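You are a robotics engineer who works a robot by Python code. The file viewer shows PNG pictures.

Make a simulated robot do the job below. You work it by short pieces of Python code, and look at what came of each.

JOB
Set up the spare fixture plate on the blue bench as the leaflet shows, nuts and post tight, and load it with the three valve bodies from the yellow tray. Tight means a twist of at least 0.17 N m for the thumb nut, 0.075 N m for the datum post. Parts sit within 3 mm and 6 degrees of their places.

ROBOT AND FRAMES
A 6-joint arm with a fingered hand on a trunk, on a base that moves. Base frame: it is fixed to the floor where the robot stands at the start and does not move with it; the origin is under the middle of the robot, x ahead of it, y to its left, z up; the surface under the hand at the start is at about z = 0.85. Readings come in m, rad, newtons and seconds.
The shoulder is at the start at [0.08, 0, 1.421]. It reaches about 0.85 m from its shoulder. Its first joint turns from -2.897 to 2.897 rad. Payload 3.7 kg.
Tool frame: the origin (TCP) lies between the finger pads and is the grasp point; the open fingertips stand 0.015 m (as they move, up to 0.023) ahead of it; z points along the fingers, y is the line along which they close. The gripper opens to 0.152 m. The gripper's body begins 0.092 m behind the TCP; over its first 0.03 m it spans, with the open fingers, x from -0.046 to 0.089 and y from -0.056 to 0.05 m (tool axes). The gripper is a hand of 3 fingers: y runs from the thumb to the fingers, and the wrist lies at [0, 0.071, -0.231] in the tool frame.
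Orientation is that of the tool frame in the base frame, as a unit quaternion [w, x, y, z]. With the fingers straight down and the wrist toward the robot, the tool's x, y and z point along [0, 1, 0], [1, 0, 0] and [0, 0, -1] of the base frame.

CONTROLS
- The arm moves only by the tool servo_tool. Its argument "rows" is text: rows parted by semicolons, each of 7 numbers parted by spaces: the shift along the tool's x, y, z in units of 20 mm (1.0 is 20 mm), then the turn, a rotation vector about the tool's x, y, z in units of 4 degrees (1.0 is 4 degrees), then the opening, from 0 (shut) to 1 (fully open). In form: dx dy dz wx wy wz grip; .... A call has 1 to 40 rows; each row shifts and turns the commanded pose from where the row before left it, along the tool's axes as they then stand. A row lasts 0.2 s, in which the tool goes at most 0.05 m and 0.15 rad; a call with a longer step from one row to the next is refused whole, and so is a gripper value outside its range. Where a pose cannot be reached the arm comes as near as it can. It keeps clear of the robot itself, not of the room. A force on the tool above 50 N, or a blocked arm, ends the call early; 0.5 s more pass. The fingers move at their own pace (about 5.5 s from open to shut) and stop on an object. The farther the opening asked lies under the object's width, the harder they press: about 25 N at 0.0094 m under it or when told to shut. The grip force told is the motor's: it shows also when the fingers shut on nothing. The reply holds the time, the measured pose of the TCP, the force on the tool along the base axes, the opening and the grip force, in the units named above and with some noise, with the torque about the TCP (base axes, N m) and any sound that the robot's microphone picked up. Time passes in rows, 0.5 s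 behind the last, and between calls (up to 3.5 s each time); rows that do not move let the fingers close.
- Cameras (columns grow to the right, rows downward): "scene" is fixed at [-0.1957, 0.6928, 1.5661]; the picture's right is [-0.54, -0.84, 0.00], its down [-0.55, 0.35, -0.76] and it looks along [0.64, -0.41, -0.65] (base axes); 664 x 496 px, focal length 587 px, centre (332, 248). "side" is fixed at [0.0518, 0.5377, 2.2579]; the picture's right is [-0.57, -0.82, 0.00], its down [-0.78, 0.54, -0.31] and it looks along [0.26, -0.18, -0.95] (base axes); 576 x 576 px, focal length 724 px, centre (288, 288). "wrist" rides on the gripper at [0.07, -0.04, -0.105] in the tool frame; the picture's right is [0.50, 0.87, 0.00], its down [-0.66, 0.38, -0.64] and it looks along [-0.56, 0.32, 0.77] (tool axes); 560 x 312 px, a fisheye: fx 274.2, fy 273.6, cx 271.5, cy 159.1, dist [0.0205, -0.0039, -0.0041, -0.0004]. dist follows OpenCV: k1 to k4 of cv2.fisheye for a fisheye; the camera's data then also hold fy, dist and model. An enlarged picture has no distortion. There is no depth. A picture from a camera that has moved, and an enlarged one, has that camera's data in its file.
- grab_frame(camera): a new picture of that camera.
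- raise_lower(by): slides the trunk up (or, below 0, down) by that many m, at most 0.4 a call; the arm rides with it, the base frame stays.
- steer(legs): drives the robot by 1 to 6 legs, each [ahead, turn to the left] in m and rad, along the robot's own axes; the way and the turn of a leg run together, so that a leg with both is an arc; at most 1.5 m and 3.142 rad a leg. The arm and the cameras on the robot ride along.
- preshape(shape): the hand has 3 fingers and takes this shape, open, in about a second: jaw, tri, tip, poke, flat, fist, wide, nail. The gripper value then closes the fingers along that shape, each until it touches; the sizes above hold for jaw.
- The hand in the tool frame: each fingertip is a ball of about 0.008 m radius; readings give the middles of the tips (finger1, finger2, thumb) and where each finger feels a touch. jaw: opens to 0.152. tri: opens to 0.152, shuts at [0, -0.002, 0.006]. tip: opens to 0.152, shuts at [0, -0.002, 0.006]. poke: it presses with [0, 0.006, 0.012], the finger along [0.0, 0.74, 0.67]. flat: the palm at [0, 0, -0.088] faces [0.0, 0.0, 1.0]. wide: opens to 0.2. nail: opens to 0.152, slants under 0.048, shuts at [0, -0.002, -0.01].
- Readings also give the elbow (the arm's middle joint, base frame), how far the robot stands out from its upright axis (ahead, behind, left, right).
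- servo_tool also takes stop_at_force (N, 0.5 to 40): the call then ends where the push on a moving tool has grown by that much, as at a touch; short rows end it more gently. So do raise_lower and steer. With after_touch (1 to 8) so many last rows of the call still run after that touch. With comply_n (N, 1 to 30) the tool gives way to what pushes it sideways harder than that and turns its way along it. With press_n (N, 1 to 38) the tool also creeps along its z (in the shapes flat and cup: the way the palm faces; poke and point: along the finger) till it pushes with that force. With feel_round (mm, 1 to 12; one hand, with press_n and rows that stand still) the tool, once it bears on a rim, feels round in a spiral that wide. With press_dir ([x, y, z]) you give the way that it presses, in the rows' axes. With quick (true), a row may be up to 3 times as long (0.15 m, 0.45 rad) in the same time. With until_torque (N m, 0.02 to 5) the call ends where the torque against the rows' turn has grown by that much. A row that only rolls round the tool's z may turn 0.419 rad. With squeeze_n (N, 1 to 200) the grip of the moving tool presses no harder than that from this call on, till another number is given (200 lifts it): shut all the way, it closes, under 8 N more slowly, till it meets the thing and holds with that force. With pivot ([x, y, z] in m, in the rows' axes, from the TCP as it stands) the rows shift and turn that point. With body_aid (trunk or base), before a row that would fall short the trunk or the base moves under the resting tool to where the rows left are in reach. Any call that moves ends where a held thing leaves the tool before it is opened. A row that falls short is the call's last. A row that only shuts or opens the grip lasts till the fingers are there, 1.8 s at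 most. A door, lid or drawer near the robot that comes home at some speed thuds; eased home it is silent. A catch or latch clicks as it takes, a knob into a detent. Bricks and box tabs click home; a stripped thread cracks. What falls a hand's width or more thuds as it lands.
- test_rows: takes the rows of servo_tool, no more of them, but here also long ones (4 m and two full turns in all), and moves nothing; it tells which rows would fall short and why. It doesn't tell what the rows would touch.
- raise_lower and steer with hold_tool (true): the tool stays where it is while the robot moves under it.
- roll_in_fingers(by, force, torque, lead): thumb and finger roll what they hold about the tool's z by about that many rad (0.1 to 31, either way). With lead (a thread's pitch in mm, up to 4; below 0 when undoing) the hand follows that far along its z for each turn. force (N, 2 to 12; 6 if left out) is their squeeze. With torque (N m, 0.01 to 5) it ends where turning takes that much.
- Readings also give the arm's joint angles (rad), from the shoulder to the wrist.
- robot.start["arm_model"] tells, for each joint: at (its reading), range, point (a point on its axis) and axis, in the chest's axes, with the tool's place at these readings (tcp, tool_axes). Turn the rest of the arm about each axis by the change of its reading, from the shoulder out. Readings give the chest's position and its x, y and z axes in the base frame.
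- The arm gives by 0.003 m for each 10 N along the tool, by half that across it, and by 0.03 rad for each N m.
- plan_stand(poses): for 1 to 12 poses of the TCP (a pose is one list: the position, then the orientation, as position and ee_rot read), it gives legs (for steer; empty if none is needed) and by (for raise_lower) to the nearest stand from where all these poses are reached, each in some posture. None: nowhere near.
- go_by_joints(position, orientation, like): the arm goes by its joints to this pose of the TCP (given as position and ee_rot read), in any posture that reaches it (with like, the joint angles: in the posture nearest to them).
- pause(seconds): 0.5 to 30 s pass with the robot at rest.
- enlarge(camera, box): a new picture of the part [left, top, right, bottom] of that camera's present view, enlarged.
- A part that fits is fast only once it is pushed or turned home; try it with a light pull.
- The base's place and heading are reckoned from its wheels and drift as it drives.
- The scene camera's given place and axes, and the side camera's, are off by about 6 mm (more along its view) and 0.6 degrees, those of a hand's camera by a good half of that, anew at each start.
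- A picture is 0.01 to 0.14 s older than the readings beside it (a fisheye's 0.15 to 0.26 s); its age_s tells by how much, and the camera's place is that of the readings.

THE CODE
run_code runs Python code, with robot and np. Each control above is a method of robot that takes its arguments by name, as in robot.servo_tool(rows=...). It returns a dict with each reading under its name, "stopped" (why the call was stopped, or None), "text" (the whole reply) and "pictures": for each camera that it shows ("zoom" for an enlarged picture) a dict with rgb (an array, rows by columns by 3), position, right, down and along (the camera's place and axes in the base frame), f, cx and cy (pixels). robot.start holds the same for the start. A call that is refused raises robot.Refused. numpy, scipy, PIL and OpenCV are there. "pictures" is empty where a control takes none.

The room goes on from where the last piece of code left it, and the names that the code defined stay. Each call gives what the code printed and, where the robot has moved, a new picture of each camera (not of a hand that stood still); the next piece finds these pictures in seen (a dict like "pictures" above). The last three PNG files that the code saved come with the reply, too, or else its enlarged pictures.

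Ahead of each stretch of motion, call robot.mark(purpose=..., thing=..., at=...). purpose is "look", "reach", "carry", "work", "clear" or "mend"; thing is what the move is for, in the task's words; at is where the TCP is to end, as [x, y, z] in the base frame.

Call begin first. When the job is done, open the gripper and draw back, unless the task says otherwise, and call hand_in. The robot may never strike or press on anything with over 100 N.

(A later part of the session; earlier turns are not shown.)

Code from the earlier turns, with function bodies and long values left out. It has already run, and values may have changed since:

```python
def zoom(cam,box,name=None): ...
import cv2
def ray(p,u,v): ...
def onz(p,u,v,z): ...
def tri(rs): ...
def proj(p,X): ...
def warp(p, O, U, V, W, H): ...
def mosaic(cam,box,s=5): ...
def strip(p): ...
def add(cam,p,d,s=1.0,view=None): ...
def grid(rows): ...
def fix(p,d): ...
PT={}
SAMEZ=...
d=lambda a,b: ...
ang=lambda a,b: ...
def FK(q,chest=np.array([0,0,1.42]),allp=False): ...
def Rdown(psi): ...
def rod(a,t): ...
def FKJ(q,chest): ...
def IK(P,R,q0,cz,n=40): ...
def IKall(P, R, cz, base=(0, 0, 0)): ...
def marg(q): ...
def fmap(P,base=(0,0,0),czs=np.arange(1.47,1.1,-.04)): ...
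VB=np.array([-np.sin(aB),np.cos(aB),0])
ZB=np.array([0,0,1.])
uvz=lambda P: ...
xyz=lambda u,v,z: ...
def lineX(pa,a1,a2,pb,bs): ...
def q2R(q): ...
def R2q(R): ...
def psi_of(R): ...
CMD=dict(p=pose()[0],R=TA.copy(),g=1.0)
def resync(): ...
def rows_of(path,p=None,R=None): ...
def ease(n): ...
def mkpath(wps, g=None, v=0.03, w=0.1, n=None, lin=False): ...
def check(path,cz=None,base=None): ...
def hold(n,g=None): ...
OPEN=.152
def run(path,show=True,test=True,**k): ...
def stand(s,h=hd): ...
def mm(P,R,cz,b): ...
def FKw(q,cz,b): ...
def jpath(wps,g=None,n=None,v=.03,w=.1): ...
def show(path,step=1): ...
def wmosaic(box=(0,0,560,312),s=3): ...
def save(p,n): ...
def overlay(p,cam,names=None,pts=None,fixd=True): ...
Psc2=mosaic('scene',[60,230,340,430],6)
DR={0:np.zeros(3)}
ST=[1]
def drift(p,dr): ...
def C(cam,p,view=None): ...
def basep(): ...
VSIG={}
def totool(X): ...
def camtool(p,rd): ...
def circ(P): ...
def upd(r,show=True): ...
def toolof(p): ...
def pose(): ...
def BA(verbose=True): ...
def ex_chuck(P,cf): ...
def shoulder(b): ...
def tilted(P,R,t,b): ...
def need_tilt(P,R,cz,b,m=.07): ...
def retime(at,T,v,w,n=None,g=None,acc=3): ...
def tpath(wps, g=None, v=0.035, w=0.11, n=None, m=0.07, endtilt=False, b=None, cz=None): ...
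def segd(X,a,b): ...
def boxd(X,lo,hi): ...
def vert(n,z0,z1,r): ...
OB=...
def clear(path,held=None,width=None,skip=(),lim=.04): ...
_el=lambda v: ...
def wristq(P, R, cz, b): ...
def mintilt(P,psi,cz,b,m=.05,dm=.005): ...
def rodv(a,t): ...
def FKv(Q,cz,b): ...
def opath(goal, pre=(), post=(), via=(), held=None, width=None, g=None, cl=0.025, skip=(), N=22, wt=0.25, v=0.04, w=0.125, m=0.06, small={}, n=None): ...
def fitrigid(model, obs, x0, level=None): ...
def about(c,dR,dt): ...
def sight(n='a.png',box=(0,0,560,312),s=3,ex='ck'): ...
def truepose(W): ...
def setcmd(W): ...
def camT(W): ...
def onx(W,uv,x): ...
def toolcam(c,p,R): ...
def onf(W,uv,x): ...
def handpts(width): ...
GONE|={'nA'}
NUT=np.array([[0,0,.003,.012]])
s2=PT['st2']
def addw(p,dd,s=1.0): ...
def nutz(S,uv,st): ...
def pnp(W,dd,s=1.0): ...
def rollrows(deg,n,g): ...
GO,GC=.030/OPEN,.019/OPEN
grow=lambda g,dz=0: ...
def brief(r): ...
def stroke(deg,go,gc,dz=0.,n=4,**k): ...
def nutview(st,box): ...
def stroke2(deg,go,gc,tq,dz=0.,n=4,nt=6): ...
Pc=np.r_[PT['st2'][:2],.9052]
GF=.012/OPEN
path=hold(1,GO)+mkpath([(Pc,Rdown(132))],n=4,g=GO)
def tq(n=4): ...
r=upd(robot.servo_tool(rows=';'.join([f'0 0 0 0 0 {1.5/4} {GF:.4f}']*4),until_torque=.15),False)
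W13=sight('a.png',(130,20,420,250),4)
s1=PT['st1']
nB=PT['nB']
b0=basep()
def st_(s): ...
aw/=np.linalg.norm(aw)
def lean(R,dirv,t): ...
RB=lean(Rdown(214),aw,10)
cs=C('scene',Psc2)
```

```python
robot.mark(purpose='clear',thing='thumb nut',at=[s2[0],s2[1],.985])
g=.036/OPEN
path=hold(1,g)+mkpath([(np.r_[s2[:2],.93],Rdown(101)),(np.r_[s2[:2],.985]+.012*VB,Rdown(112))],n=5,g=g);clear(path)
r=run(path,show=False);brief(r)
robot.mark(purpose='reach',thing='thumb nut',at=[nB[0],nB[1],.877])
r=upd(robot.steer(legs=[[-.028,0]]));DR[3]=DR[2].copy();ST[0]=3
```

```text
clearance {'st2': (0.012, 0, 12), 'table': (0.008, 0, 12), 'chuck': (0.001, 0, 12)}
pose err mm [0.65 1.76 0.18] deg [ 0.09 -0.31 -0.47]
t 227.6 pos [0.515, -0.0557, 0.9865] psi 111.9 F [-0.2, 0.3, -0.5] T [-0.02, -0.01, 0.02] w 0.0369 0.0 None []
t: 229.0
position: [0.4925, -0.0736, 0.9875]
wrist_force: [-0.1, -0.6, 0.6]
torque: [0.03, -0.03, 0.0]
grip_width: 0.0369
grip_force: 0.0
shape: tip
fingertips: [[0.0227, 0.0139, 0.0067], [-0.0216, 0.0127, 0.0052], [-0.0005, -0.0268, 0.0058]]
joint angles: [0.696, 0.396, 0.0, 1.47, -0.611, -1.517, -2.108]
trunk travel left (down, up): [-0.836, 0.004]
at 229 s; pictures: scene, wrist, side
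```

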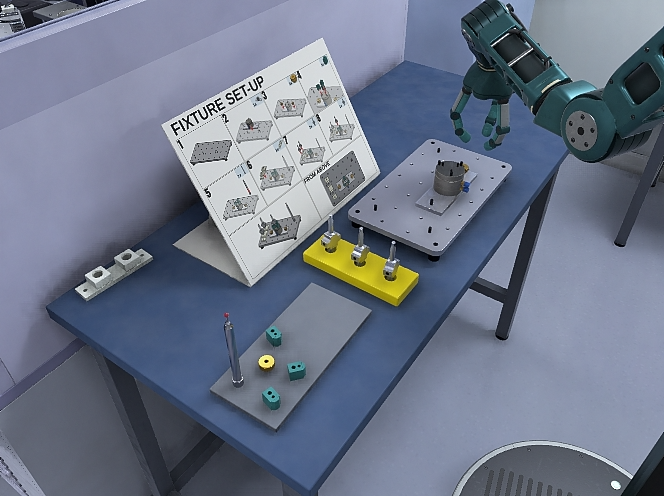

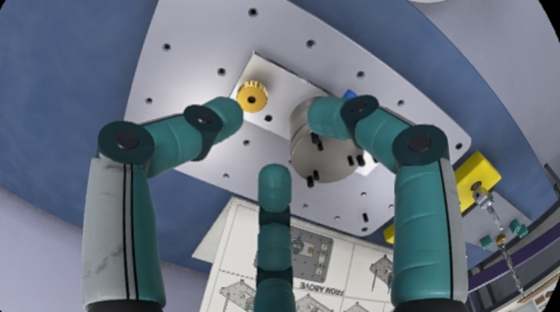

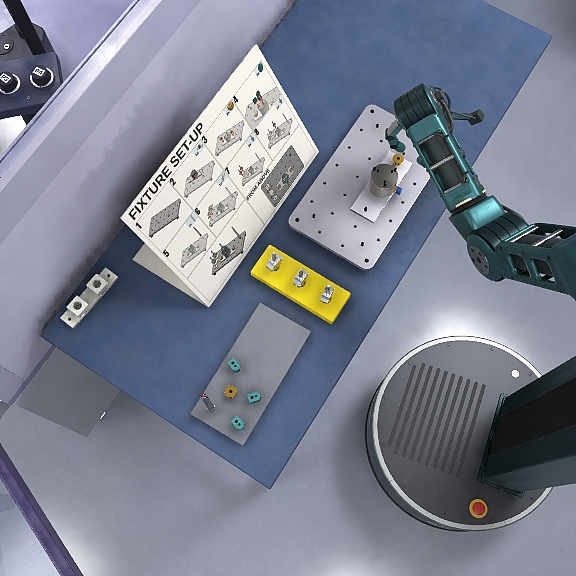

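```python
W14=sight('a.png');resync();print(basep())
OB['post']=lambda X,f1=vert('ball',.85,.981,.0065),f2=vert('ball',.98,1.006,.0035):np.minimum(f1(X),f2(X))
OB['st2']=vert('st2',.85,.895,.013)
GB=np.r_[nB[:2],.8712]-.006*RB[:,2]+.001*aw
axB=-RB[:,2]
path=opath((GB+.07*axB,RB),post=[(GB+.028*axB,RB)],via=[(xyz(.45,.07,1.0),Rdown(165)),(xyz(.45,.25,.98),Rdown(205))],skip=('nB',),small=dict(post=.015))
show(path,2);clear(path);clear([(GB+t*axB,RB,g) for t in(.03,.02,.01,0)],skip=('nB',))
print(robot.test_rows(rows=rows_of(path+[(GB,RB,g)]))['text'])
```

```text
(np.float64(-0.025936240655547622), np.float64(-0.017412987885765046), np.float64(0.6060811755471217))
[ 0.428 -0.248  0.988] psi 113 tilt 0 0.49
[ 0.433 -0.196  0.989] psi 122 tilt 0 0.47
[ 0.441 -0.122  0.99 ] psi 135 tilt 0 0.47
[ 0.448 -0.047  0.991] psi 148 tilt 0 0.47
[0.455 0.028 0.992] psi 161 tilt 0 0.49
[0.461 0.102 0.989] psi 174 tilt 0 0.55
[0.466 0.173 0.977] psi -172 tilt 0 0.57
[0.47  0.243 0.962] psi -159 tilt 0 0.5
[0.474 0.305 0.949] psi -148 tilt 7 0.44
[0.477 0.322 0.912] psi -146 tilt 10 0.48
clearance {'chuck': (0.03, 2, 12), 'valves': (0.024, 10, 24), 'post': (0.024, 19, 36), 'j1': (0.014, 19, 0), 'j2': (0.02, 19, 0), 'nB': (0.018, 19, 24), 'j3': (0.026, 19, 13), 'table': (0.029, 19, 0)}
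clearance {'post': (0.016, 3, 36), 'j1': (0.006, 3, 2), 'j2': (0.013, 3, 1), 'j3': (0.006, 3, 15), 'table': (0.002, 3, 0)}
every row is in reach
fingertips at the last pose, as now bent (base frame): [[0.32, 0.461, 0.865], [0.295, 0.498, 0.871], [0.34, 0.502, 0.871]]
at 229 s; pictures: scene, wrist, side, a.png
```

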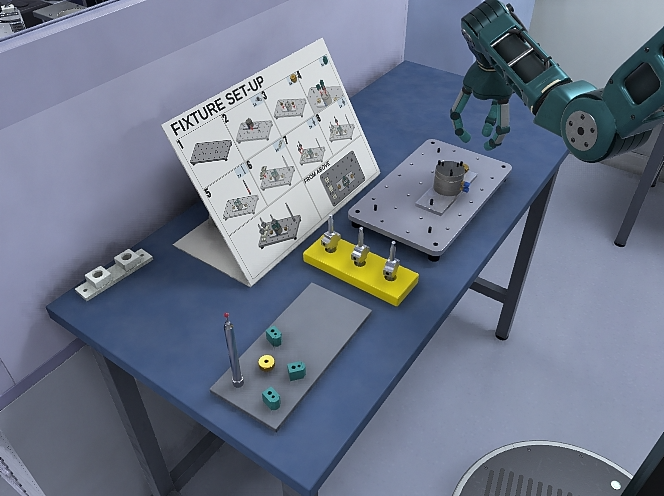

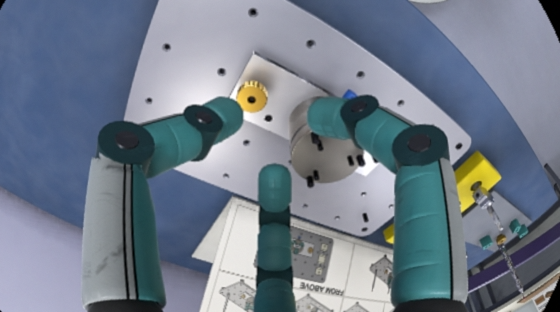

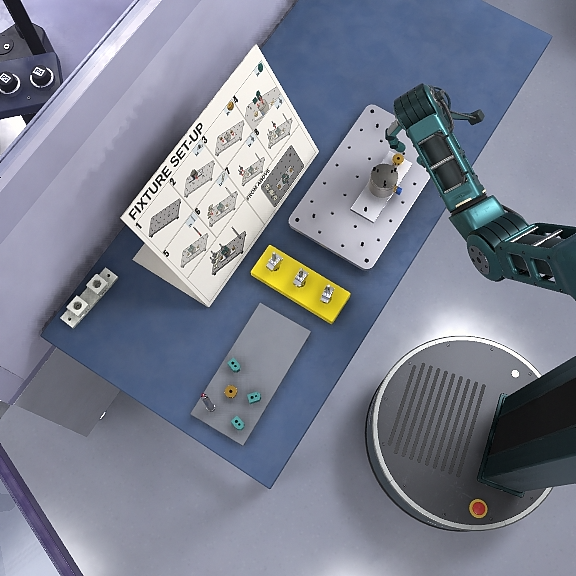

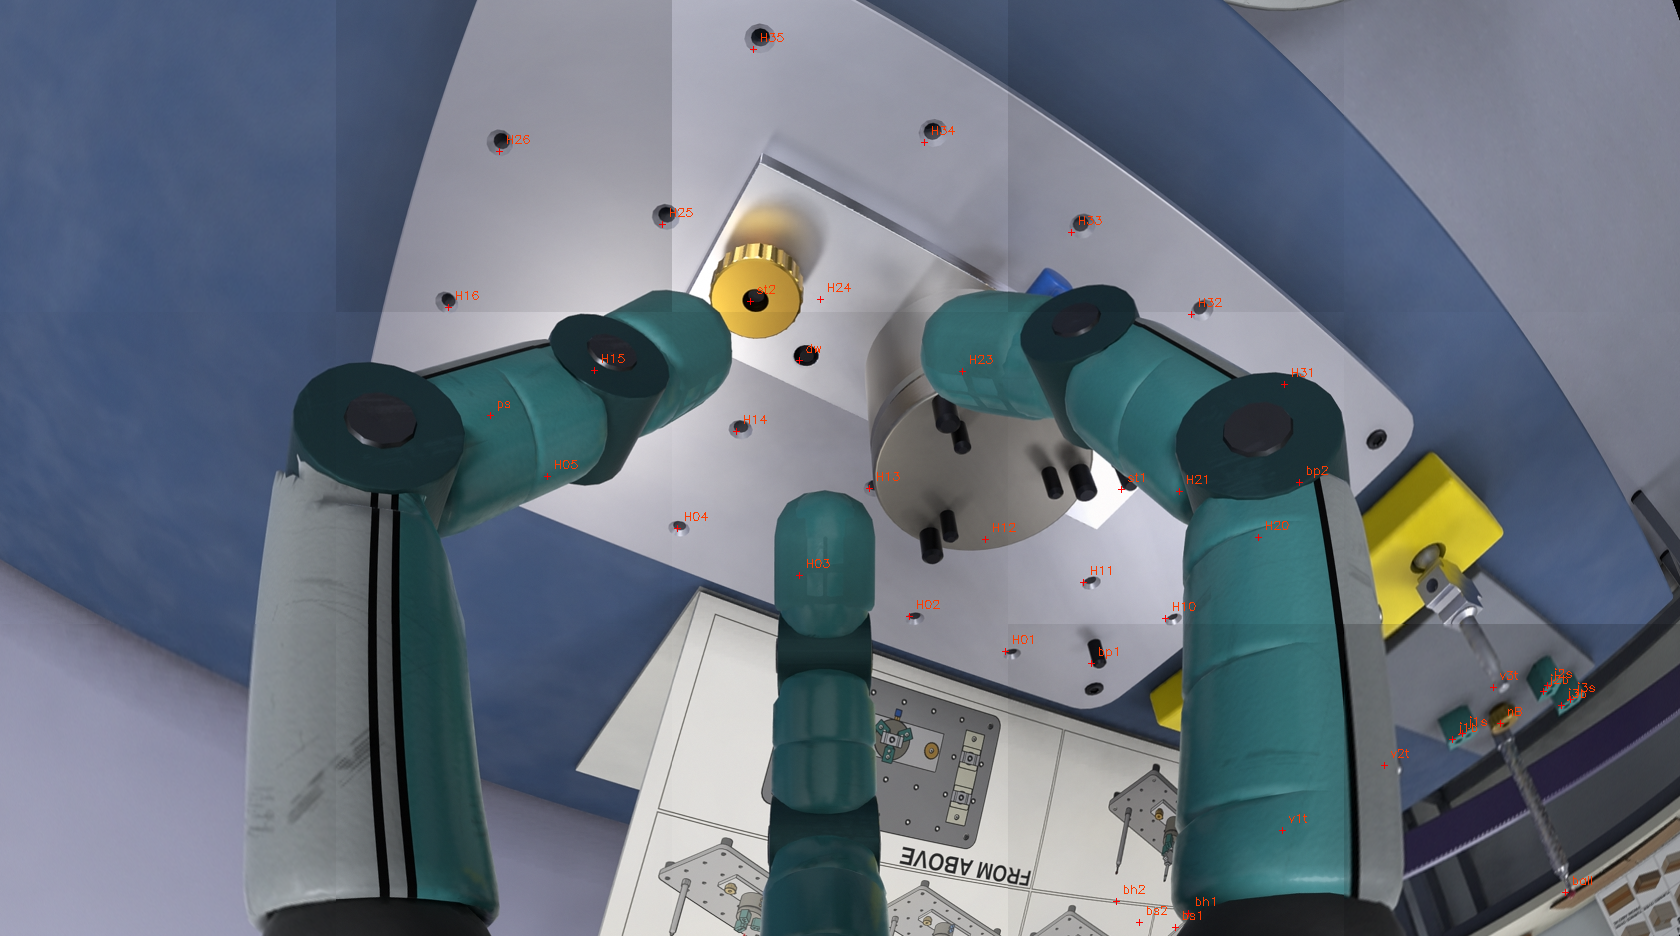

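```python
v=addw(W14,dict(H35=(759.5,38),H26=(500,142),H25=(665.5,217),H34=(933,133),H33=(1081.5,225),H32=(1201.5,310),H16=(446.5,301),H14=(740.5,429),H04=(680,528.5),H02=(915,618),H01=(1012.5,653.5),H11=(1091,582),H10=(1173,619)));VSIG[v]=20
addw(W14,dict(pCs=(963,448),pBs=(1055,494),pBb=(1087.5,493.5),pAs=(950.5,538),pAb=(932.5,558)),1.5)
r=run(path+[path[-1]])
W15=sight('a.png')
Ssc=mosaic('scene',[400,140,500,220],6);save(Ssc,'b.png')
Ssi=mosaic('side',[340,140,430,230],6);save(Ssi,'c.png')
```

```text
t: 233.5
position: [0.3176, 0.4813, 0.9031]
wrist_force: [0.8, -0.3, 0.7]
torque: [0.01, -0.01, -0.02]
grip_width: 0.0369
grip_force: 0.0
shape: tip
fingertips: [[0.0227, 0.0139, 0.0067], [-0.0216, 0.0127, 0.0052], [-0.0005, -0.0268, 0.0058]]
joint angles: [-0.429, 0.431, 0.0, 1.058, -0.304, -0.738, -2.499]
joints allow a turn about the tool's z of: [1.222, -0.175]
trunk travel left (down, up): [-0.836, 0.004]
pose err mm [ 0.58  1.98 -1.92] deg [-0.09  0.2   0.08]
at 234 s; pictures: scene, wrist, side, a.png, b.png, c.png
```

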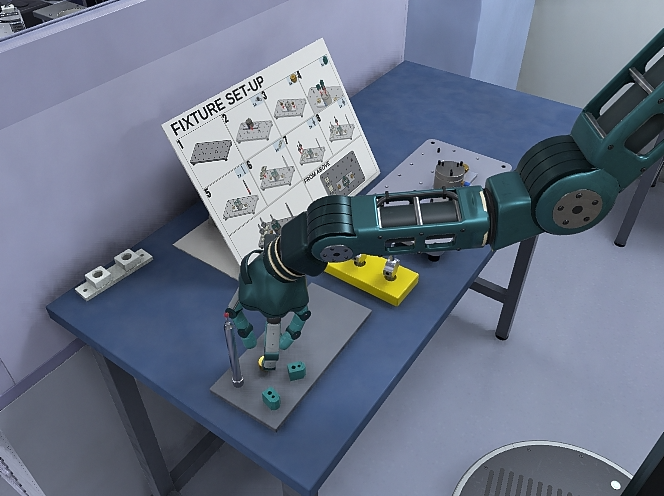

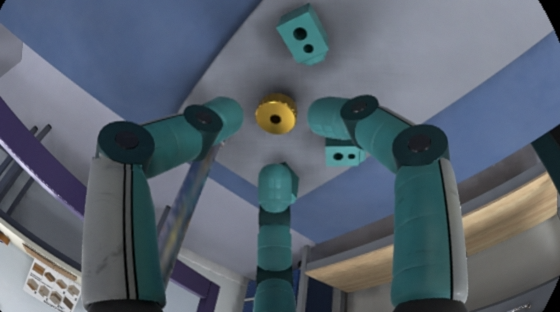

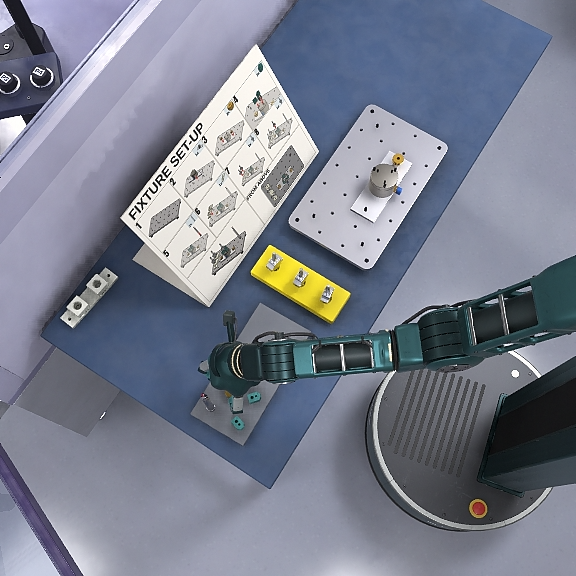

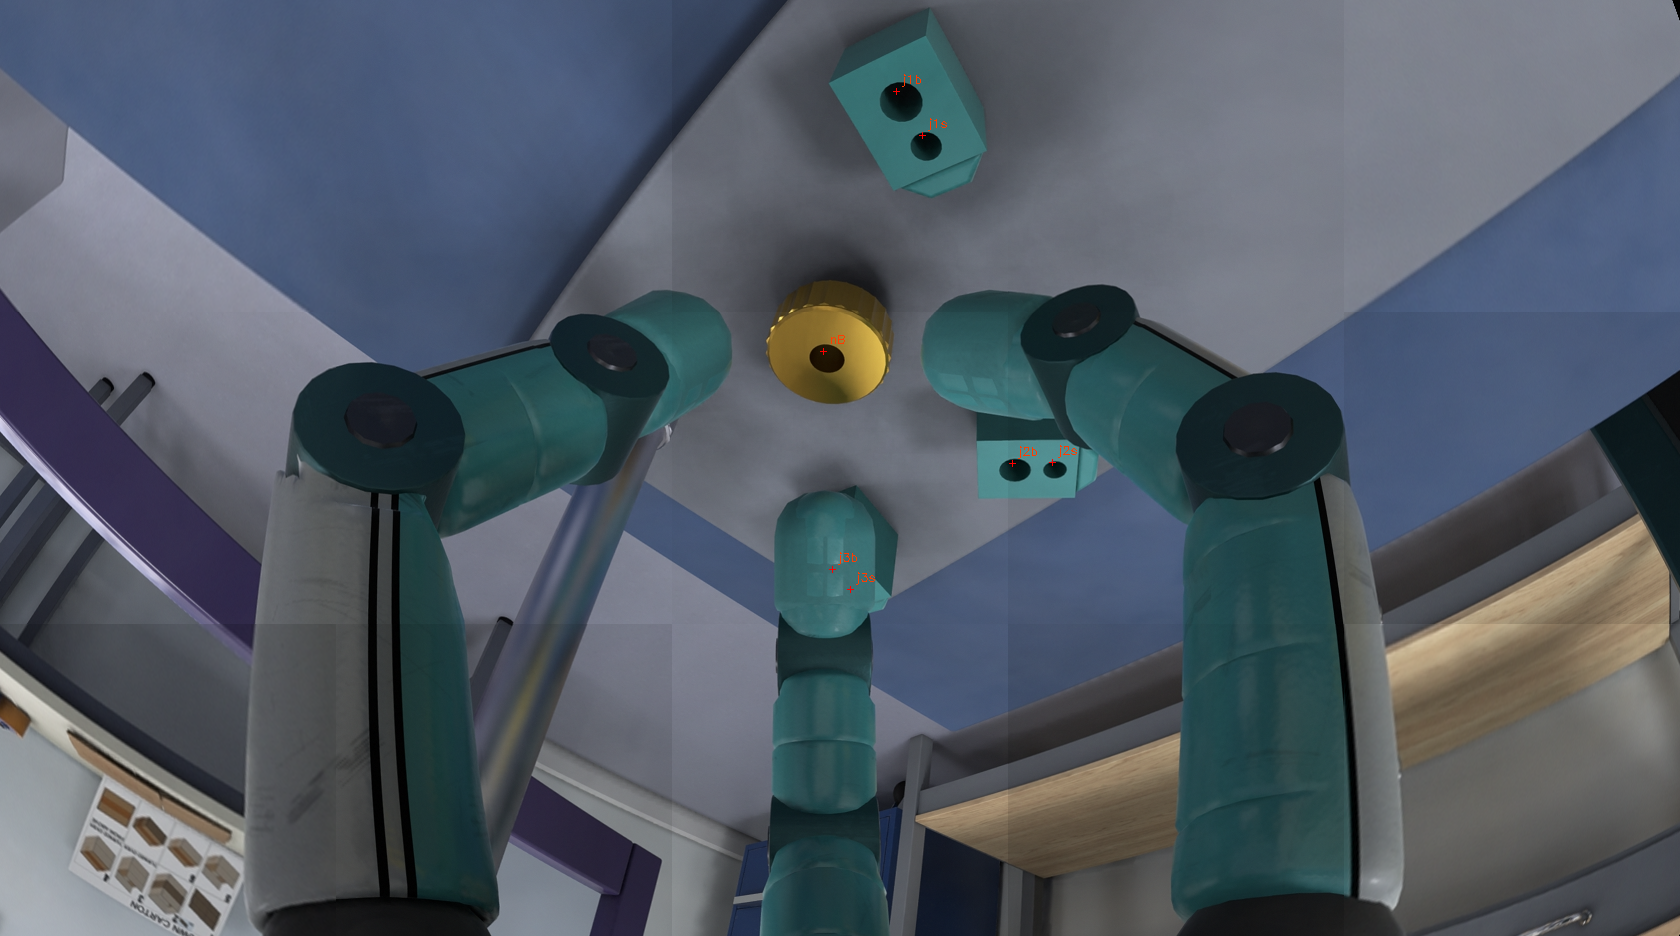

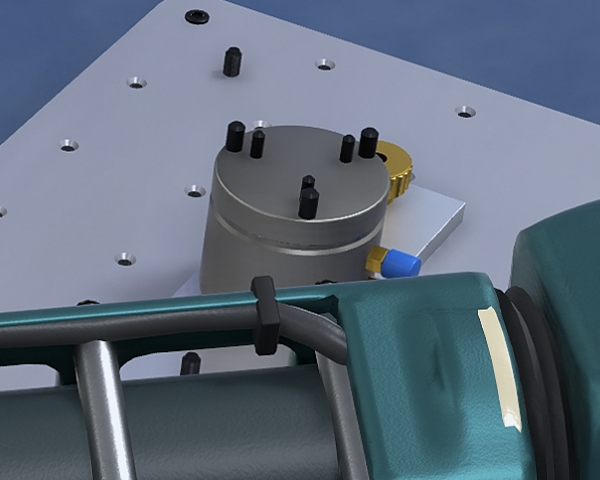

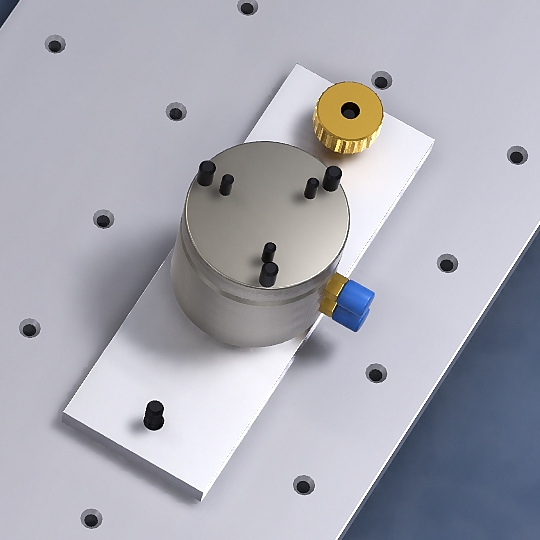

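```python
v=addw(W15,dict(nB=(827,358.5),j1b=(901.5,102),j1s=(926.5,146.5),j2b=(1015,470),j2s=(1055,469.5)))
add('scene',Ssc,dict(pAb=(236,124),pAs=(258.5,133),pBb=(310,190),pBs=(309,177),pCb=(370,130),pCs=(348.5,137)),1.5)
add('side',Ssi,dict(pAb=(207.5,166),pAs=(227.5,178),pBb=(270.5,267),pBs=(270,246),pCb=(334,171),pCs=(313,181.5)),1.5)
SAMEZ.append(lambda n:n[:2] in('pA','pB','pC'))
BA();setcmd(W15);nB=PT['nB'];print(CMD['p'],nB)
GB=nB+[0,0,-.003]-.006*RB[:,2]+.001*aw
path=mkpath([(GB+.016*axB,RB),(GB,RB)],n=6,g=.032/OPEN)
r=run(path,stop_at_force=3)
if not r['stopped']:r=run(hold(2,.018/OPEN))
W16=sight('a.png',(130,0,420,250),4)
S1=mosaic('scene',[200,270,330,400],6);save(overlay(S1,'scene',['ball','nB','j3b','j2b']),'b.png')
```

```text
wrist 13 rms 0.37 []
wrist 14 rms 0.1 []
ex [1.  0.5]
{'scene': array([-0.0034, -0.003 ,  0.0082, -0.0103, -0.0038,  0.0007]), 'side': array([-0.0002, -0.0004,  0.0027,  0.0025,  0.0007,  0.0039]), 'wrist': array([-0.0019,  0.0006,  0.0007,  0.0011, -0.0002, -0.0043])}
vd {13: array([-0.0004,  0.0011,  0.0036,  0.0057,  0.0022,  0.0023]), 14: array([ 0.    ,  0.    ,  0.    , -0.0001, -0.0002,  0.0001])}
drift {0: array([0., 0., 0.]), 1: array([-0.0015,  0.0017, -0.004 ]), 2: array([-0.0014,  0.0013, -0.0054]), 3: array([ 0.001 ,  0.0007, -0.004 ])}
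[0.3214 0.481  0.9028] [0.3186 0.486  0.875 ]
t: 235.2
position: [0.3152, 0.4847, 0.8785]
wrist_force: [0.3, 0.2, 0.3]
torque: [0.0, 0.0, -0.01]
grip_width: 0.0323
grip_force: 0.0
shape: tip
fingertips: [[0.0212, 0.0122, 0.0062], [-0.0216, 0.0119, 0.0056], [0.0003, -0.0242, 0.0061]]
joint angles: [-0.44, 0.464, 0.0, 0.909, -0.36, -0.634, -2.426]
joints allow a turn about the tool's z of: [0.873, -0.175]
trunk travel left (down, up): [-0.836, 0.004]
pose err mm [ 1.25 -0.96  0.26] deg [-0.31  0.12  0.16]
t: 236.4
position: [0.3138, 0.484, 0.8783]
wrist_force: [0.2, -0.7, 0.2]
mean force: [-0.14, -0.18, 0.47]
torque: [0.0, 0.01, -0.01]
grip_width: 0.0205
grip_force: 8.0
shape: tip
fingertips: [[0.0161, 0.009, 0.0063], [-0.0161, 0.0095, 0.0055], [-0.0005, -0.017, 0.0057]]
touch: [[0.0097, 0.0069, 0.0059], [-0.0104, 0.0065, 0.005], [0.0007, -0.0103, 0.0051]]
joint angles: [-0.44, 0.464, 0.0, 0.904, -0.361, -0.628, -2.424]
joints allow a turn about the tool's z of: [0.873, -0.175]
trunk travel left (down, up): [-0.836, 0.004]
pose err mm [ 0.21  1.54 -0.49] deg [-0.09  0.16  0.13]
at 236 s; pictures: scene, wrist, side, a.png, b.png
```

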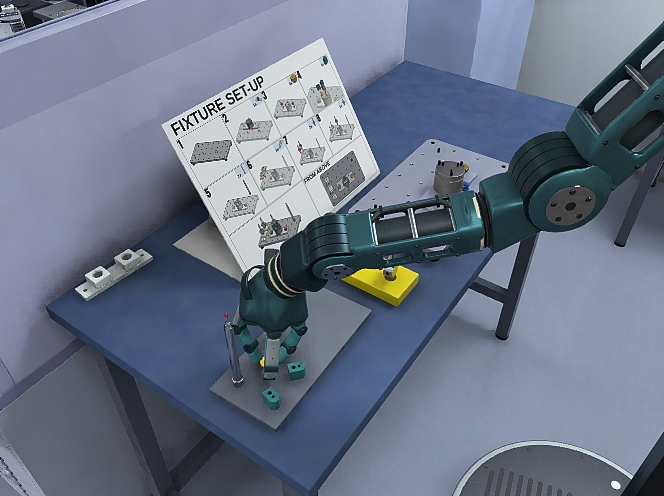

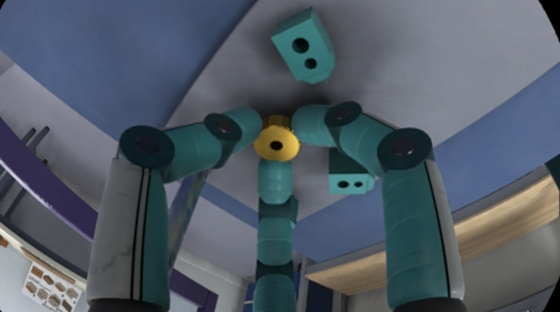

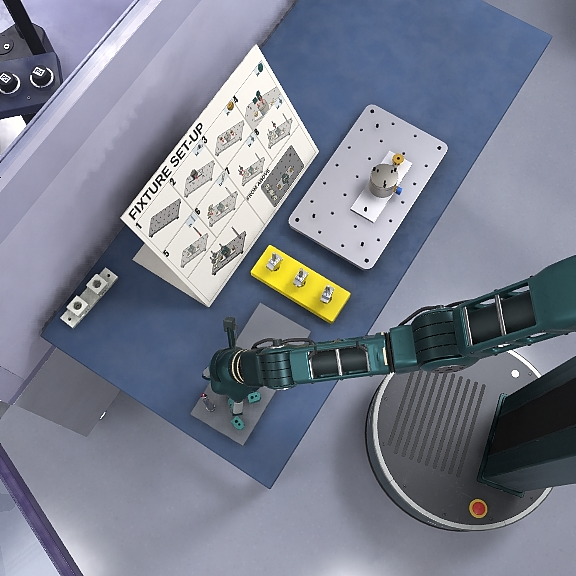

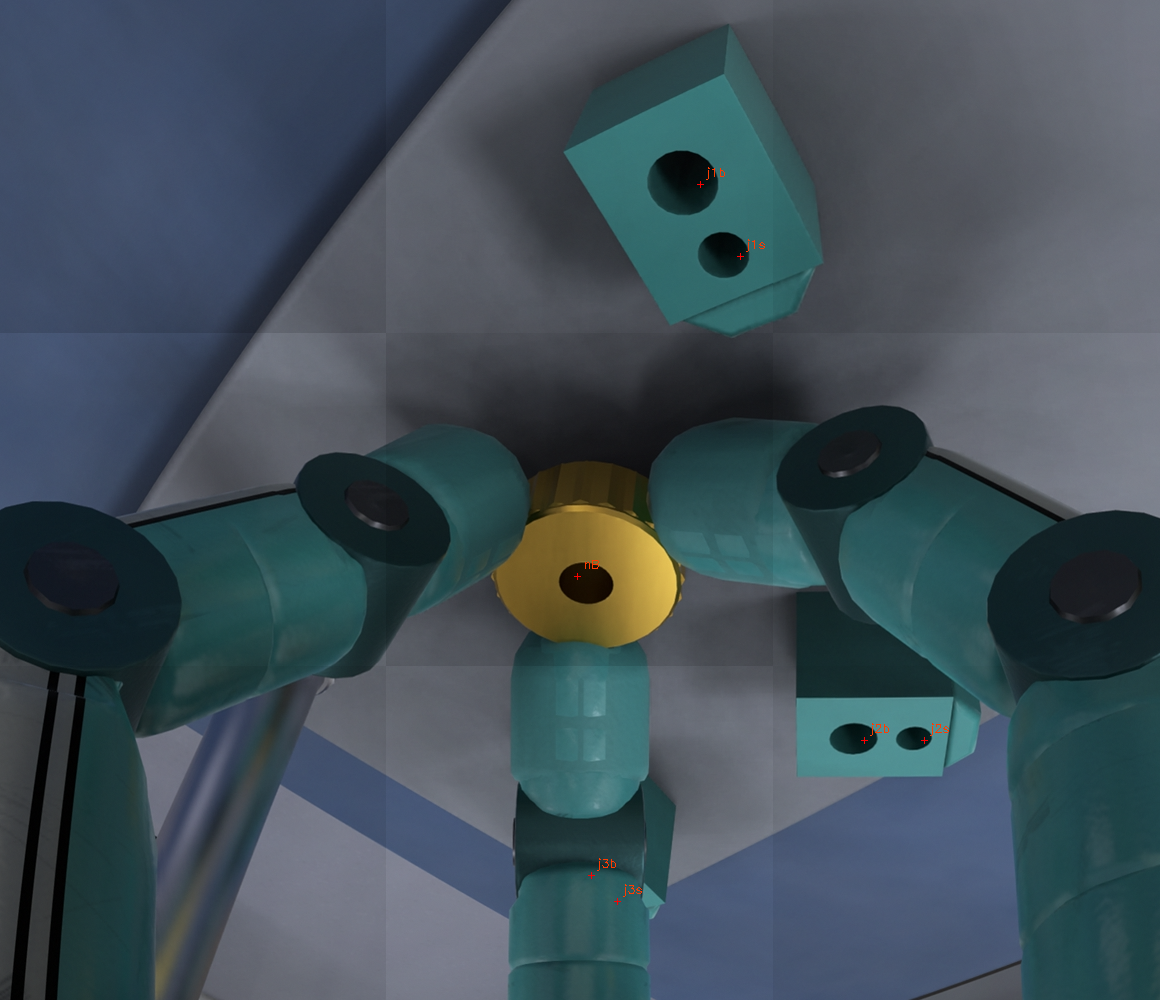

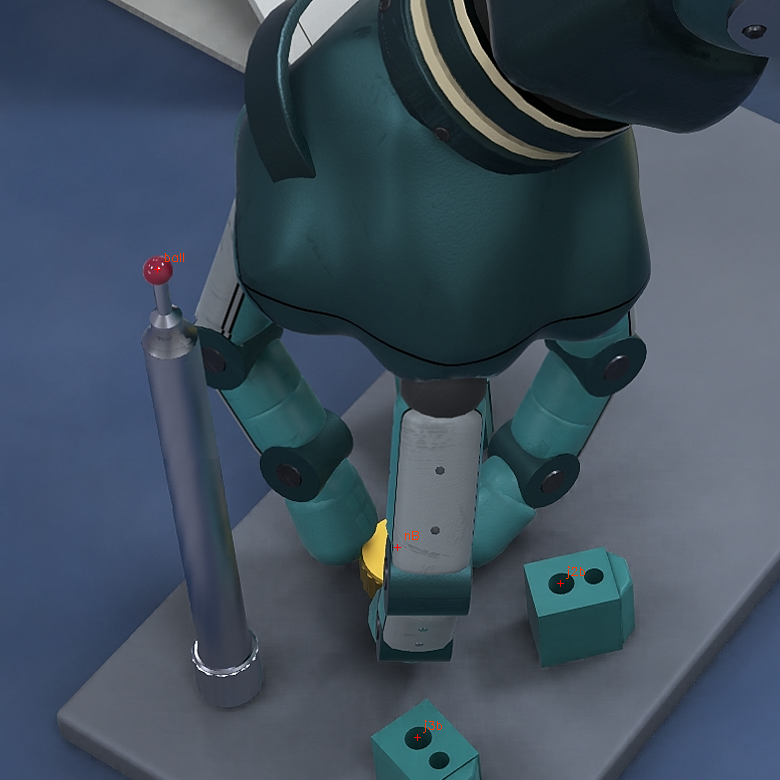

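```python
OB.pop('nB');GONE|={'nB'};s1=PT['st1']
RP=rod(ZB,np.radians(74.4-214))@RB
nt=RB.T@(nB-GB)
PP1=s1+[0,0,.022]-RP@nt
print(mm(PP1,RP,1.475,basep()),mm(PP1+[0,0,.02],RP,1.475,basep()))
path=opath((PP1+[0,0,.015],RP),pre=[(GB+.03*axB,RB)],post=[(PP1,RP)],via=[(xyz(.45,.25,.98),Rdown(195)),(xyz(.45,.07,1.0),Rdown(140))],held=NUT,skip=('st1',),small=dict(post=.018,chuck=.015),wt=.1,g=.017/OPEN)
show(path,2);clear(path,NUT)
robot.mark(purpose='carry',thing='thumb nut',at=[s1[0],s1[1],.911])
r=run(path+[path[-1]])
W17=sight('a.png')
S1=mosaic('scene',[390,150,490,225],6);save(overlay(S1,'scene',['st1']),'b.png')
S2=mosaic('side',[320,150,416,246],6);save(overlay(S2,'side',['st1']),'c.png')
```

```text
0.14  0.08
[0.478 0.326 0.886] psi -146 tilt 10 0.56
[0.474 0.301 0.921] psi -151 tilt 7 0.53
[0.472 0.244 0.945] psi -163 tilt 2 0.61
[0.468 0.195 0.963] psi -176 tilt 1 0.66
[0.464 0.152 0.978] psi 170 tilt 0 0.51
[0.462 0.113 0.988] psi 156 tilt 0 0.39
[0.46  0.074 0.992] psi 143 tilt 0 0.29
[0.459 0.035 0.986] psi 129 tilt 1 0.22
[ 0.46  -0.004  0.974] psi 115 tilt 1 0.18
[ 0.46  -0.044  0.96 ] psi 102 tilt 2 0.15
[ 0.458 -0.085  0.95 ] psi 89 tilt 5 0.12
[ 0.454 -0.124  0.944] psi 76 tilt 9 0.1
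[ 0.454 -0.127  0.927] psi 74 tilt 10 0.14
clearance {'post': (0.018, 0, 36), 'j1': (0.009, 0, 2), 'j2': (0.014, 0, 1), 'j3': (0.017, 0, 15), 'table': (0.011, 0, 0), 'valves': (0.024, 14, 12), 'st1': (0.009, 24, 41), 'chuck': (0.013, 24, 27)}
t: 242.2
position: [0.4661, 0.0534, 0.9277]
wrist_force: [0.5, 0.2, -0.6]
torque: [0.0, 0.02, 0.0]
grip_width: 0.0214
grip_force: 8.1
shape: tip
fingertips: [[0.0154, 0.0083, 0.0052], [-0.0161, 0.0095, 0.0055], [0.0001, -0.0159, 0.0051]]
touch: [[0.0107, 0.0063, 0.0061], [-0.0097, 0.008, 0.0048], [-0.0001, -0.01, 0.0053]]
joint angles: [0.325, 0.41, 0.0, 1.189, -0.759, -1.874, -1.094]
joints allow a turn about the tool's z of: [0.349, -1.745]
trunk travel left (down, up): [-0.836, 0.004]
pose err mm [-0.77 -1.23  0.74] deg [ 0.17  0.11 -0.07]
at 242 s; pictures: scene, wrist, side, a.png, b.png, c.png
```

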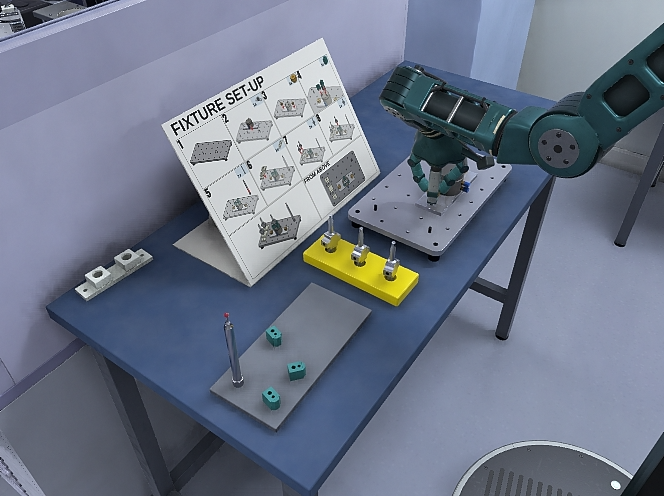

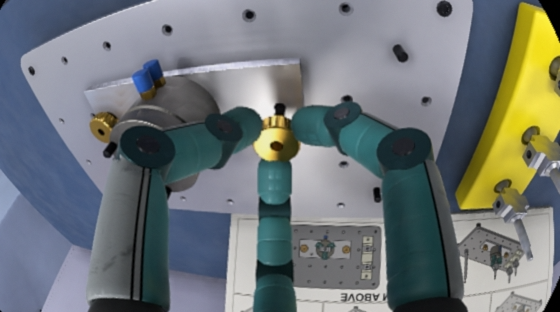

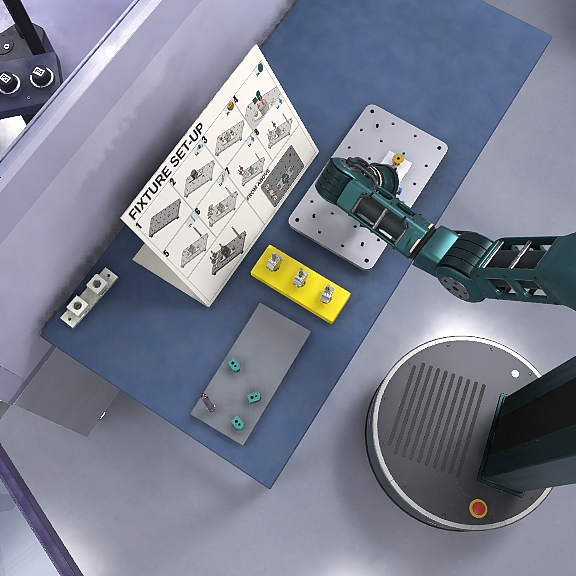

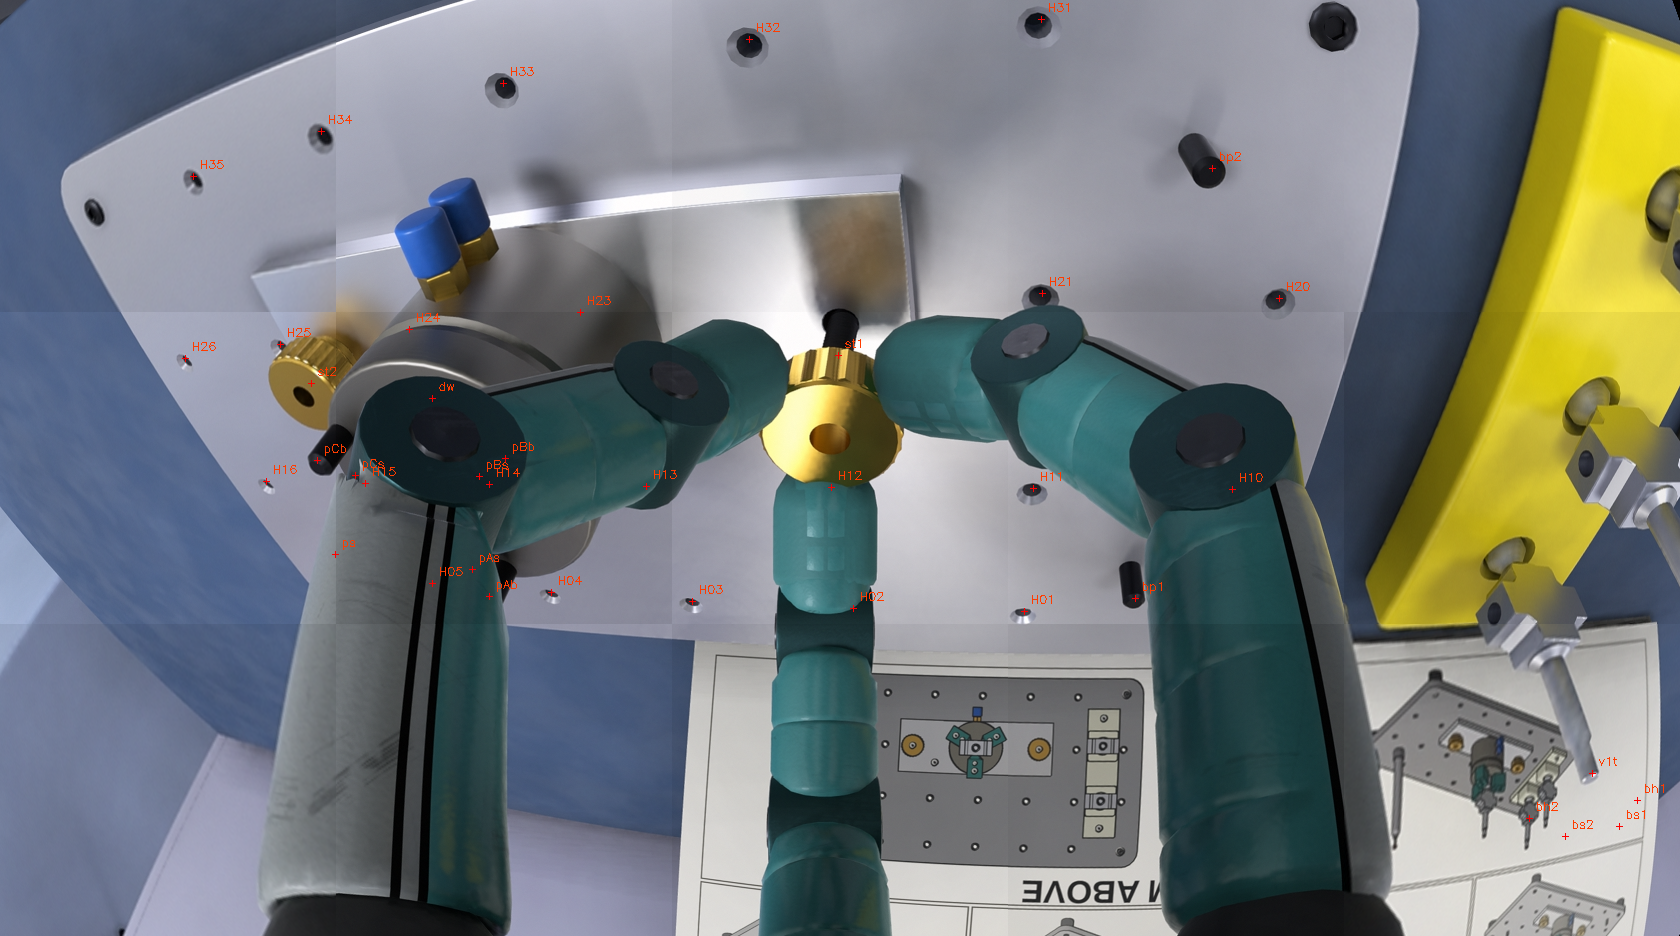

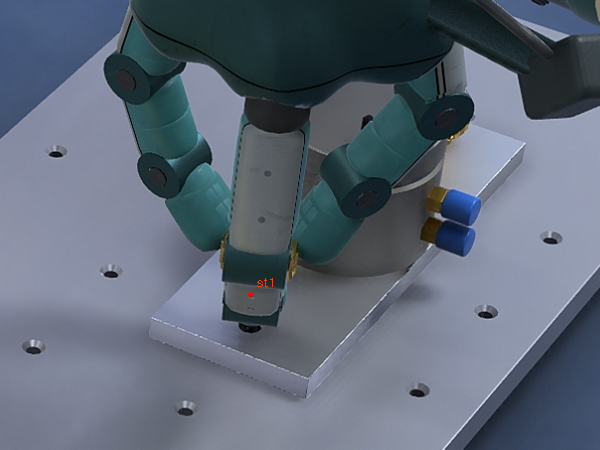

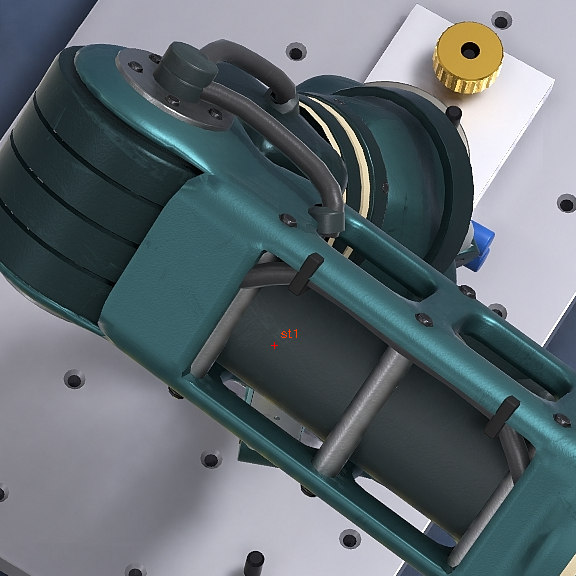

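```python
cw16=pnp(W16,dict(j1b=(683,182.5),j1s=(724,255),j2b=(853.5,739),j2s=(914,738.5)),1.3)
X16=onz(cw16,586,583,PT['nB'][2]);dep=np.linalg.norm(X16-cw16['position']);print(X16,PT['nB'],dep)
cw=pnp(W17,dict(H31=(1038.5,27),H32=(747,47),H33=(501.5,90),H34=(320,138),H35=(192.5,182),H26=(184.5,361.5),H16=(267,485.5),H20=(1278.5,302.5),H11=(1032,494),H01=(1023,615.5),H03=(691,605.5),H04=(550,596.5)))
o,dd=ray(cw,830,438);X=o+dep*dd;print(X,(X-PT['st1'])*1000)
def circs(c,L,k=1,im=None):
    im=c['rgb'].copy() if im is None else im;im=cv2.resize(im,None,fx=k,fy=k,interpolation=cv2.INTER_CUBIC)
    for X,r_ in L:
        for a in np.linspace(0,6.283,60):
            u,v=proj(c,X+r_*np.array([np.cos(a),np.sin(a),0]))*k;cv2.circle(im,(int(u),int(v)),1,(255,0,0),-1)
    return im
def wz(W,box):
    z=zoom('wrist',box)
    for k in('position','right','down','along'):z[k]=W[k]
    return C('wrist',z,W['view'])
z=wz(W17,[240,95,315,170]);save(circs(z,[(X,.0114),(X,.0033),(X-[0,0,.0102],.012),(np.r_[PT['st1'][:2],.8885],.0035)],2),'a.png')
save(circs(C('scene',S1),[(X,.0114),(X-[0,0,.0102],.012)],2),'b.png')
```

```text
pnp max res 0.3 vd [ 0.0014  0.0001 -0.0001 -0.0003  0.0008  0.0021] tool [0.3182 0.4842 0.8774] psi -146.30 z [-0.0151  0.1701 -0.9853]
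[0.3166 0.4842 0.875 ] [0.3186 0.486  0.875 ] 0.1343460492685871
pnp max res 1.6 vd [ 0.0005 -0.0011 -0.0004  0.0005 -0.0003  0.0003] tool [0.466  0.053  0.9271] psi 73.94 z [ 0.118  -0.1224 -0.9854]
[0.4674 0.0542 0.9248] [-2.0333  1.4837 22.6885]
at 242 s; pictures: a.png, b.png
```

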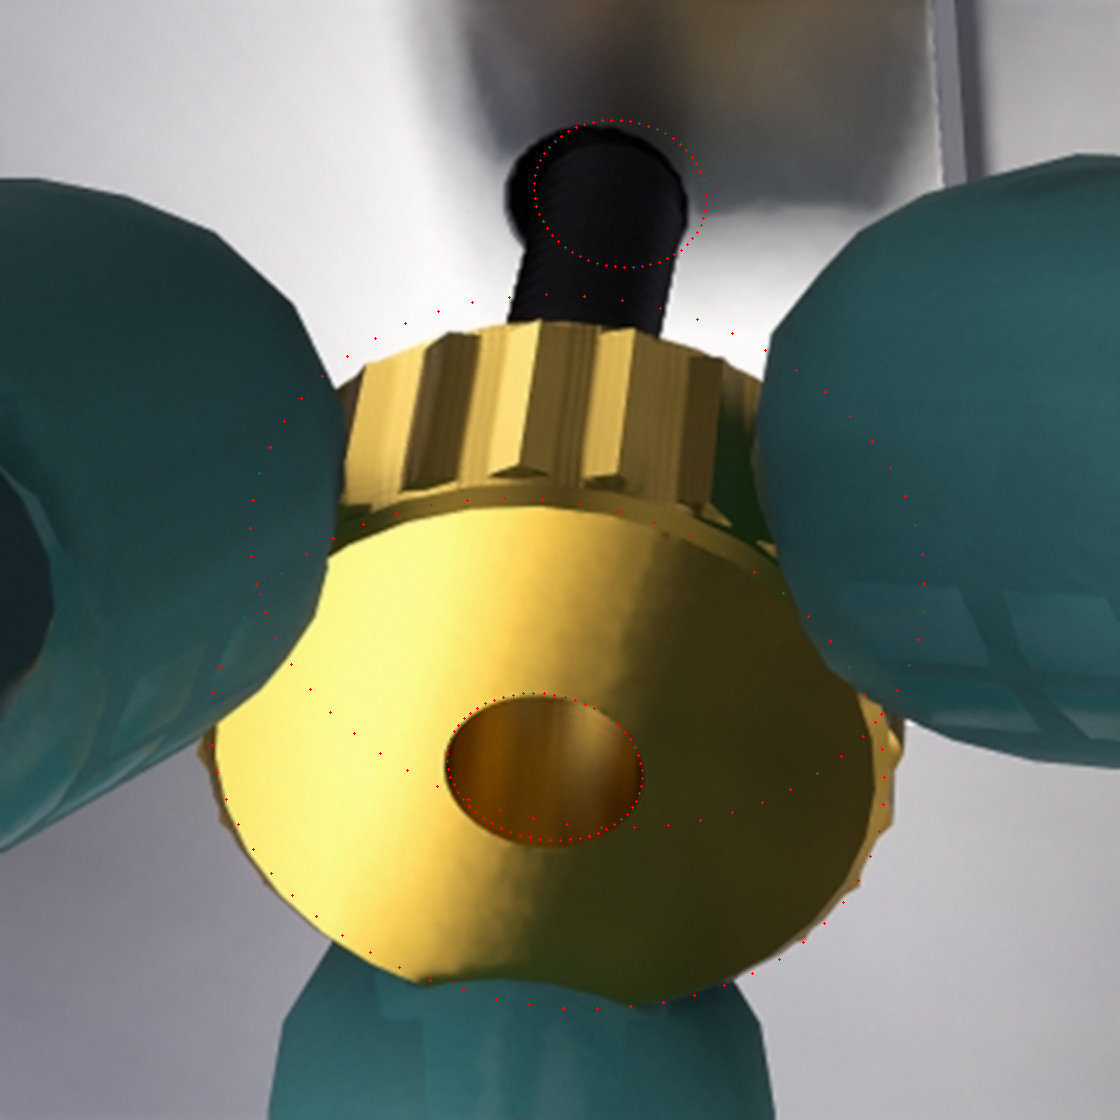

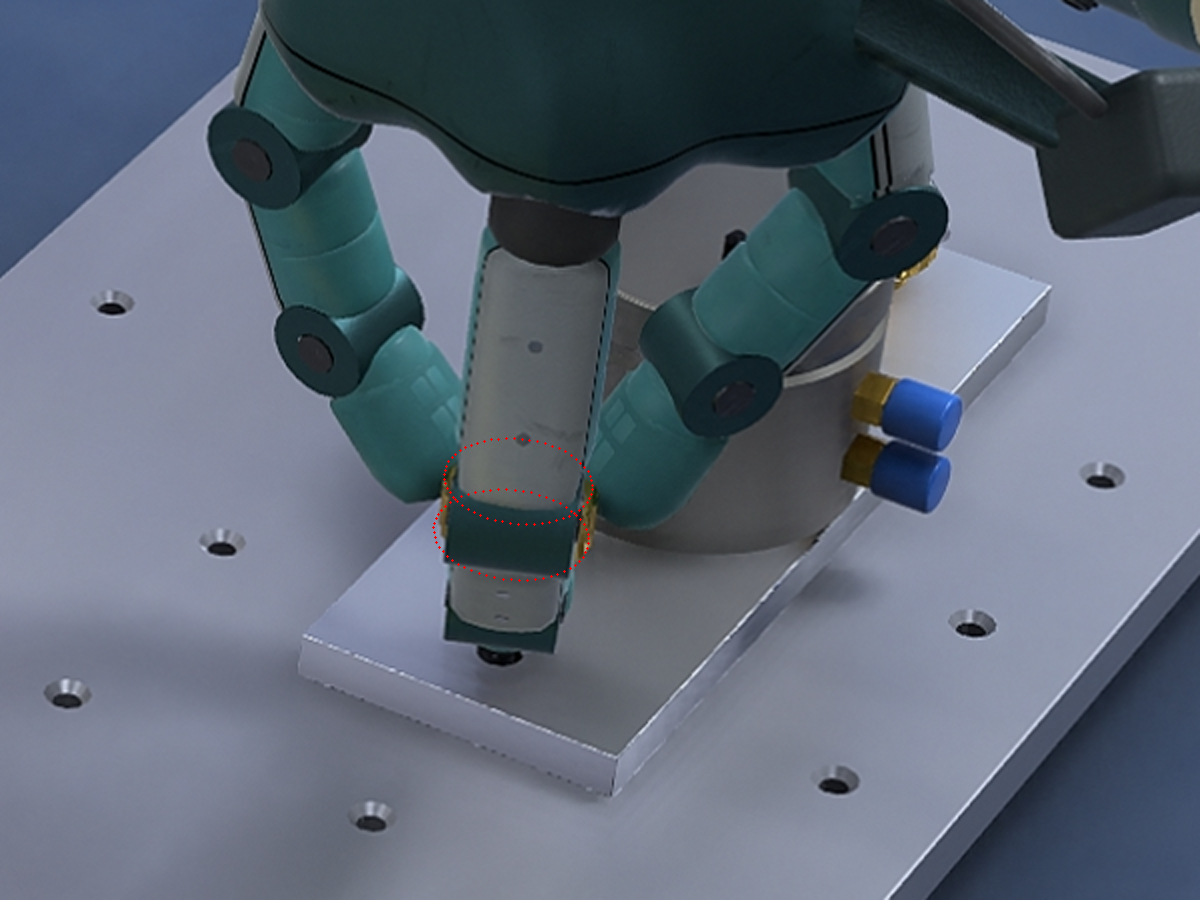

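```python
sb=onz(z,304,101.5,PT['H10'][2]+.007);print(sb,PT['st1'],PT['H10'])
s1=np.r_[(sb[:2]+PT['st1'][:2])/2,PT['st1'][2]]
P1=CMD['p']+np.r_[(s1-X)[:2],0];R1=CMD['R']
path=mkpath([(P1-[0,0,.003],R1)],n=3)+[(P1-[0,0,z_],R1,CMD['g']) for z_ in(.0045,.006,.0075,.009,.0105,.012,.0135,.0145,.0153,.016,.0167,.0174,.018,.0187)]
r=run(path,stop_at_force=2.5);print(P1[2]-pose()[0][2])
W18=sight('a.png',(130,0,450,250),4)
```

```text
[0.4697 0.0523 0.8889] [0.4694 0.0527 0.9021] [0.4863 0.1556 0.8819]
t: 244.3
position: [0.4676, 0.0519, 0.9202]
wrist_force: [-0.7, -0.2, 1.4]
torque: [0.01, 0.0, 0.03]
grip_width: 0.021
grip_force: 9.3
shape: tip
fingertips: [[0.0154, 0.0083, 0.0052], [-0.0158, 0.0092, 0.0051], [0.0007, -0.0155, 0.0063]]
touch: [[0.0099, 0.0071, 0.0063], [-0.0099, 0.0075, 0.0046], [-0.001, -0.0098, 0.0056]]
joint angles: [0.333, 0.422, 0.0, 1.136, -0.752, -1.841, -1.073]
joints allow a turn about the tool's z of: [0.349, -1.745]
trunk travel left (down, up): [-0.836, 0.004]
stopped in row 8: the force on the tool changed by as much as was asked; the commanded pose now lies on the row's line, as far along as the tool got
pose err mm [ 2.39  0.84 10.49] deg [0.02 0.12 0.1 ]
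STOPPED stopped in row 8: the force on the tool changed by as much as was asked; the commanded pose now lies on the row's line, as far along as the tool got
0.008214101995757561
at 244 s; pictures: scene, wrist, side, a.png
```

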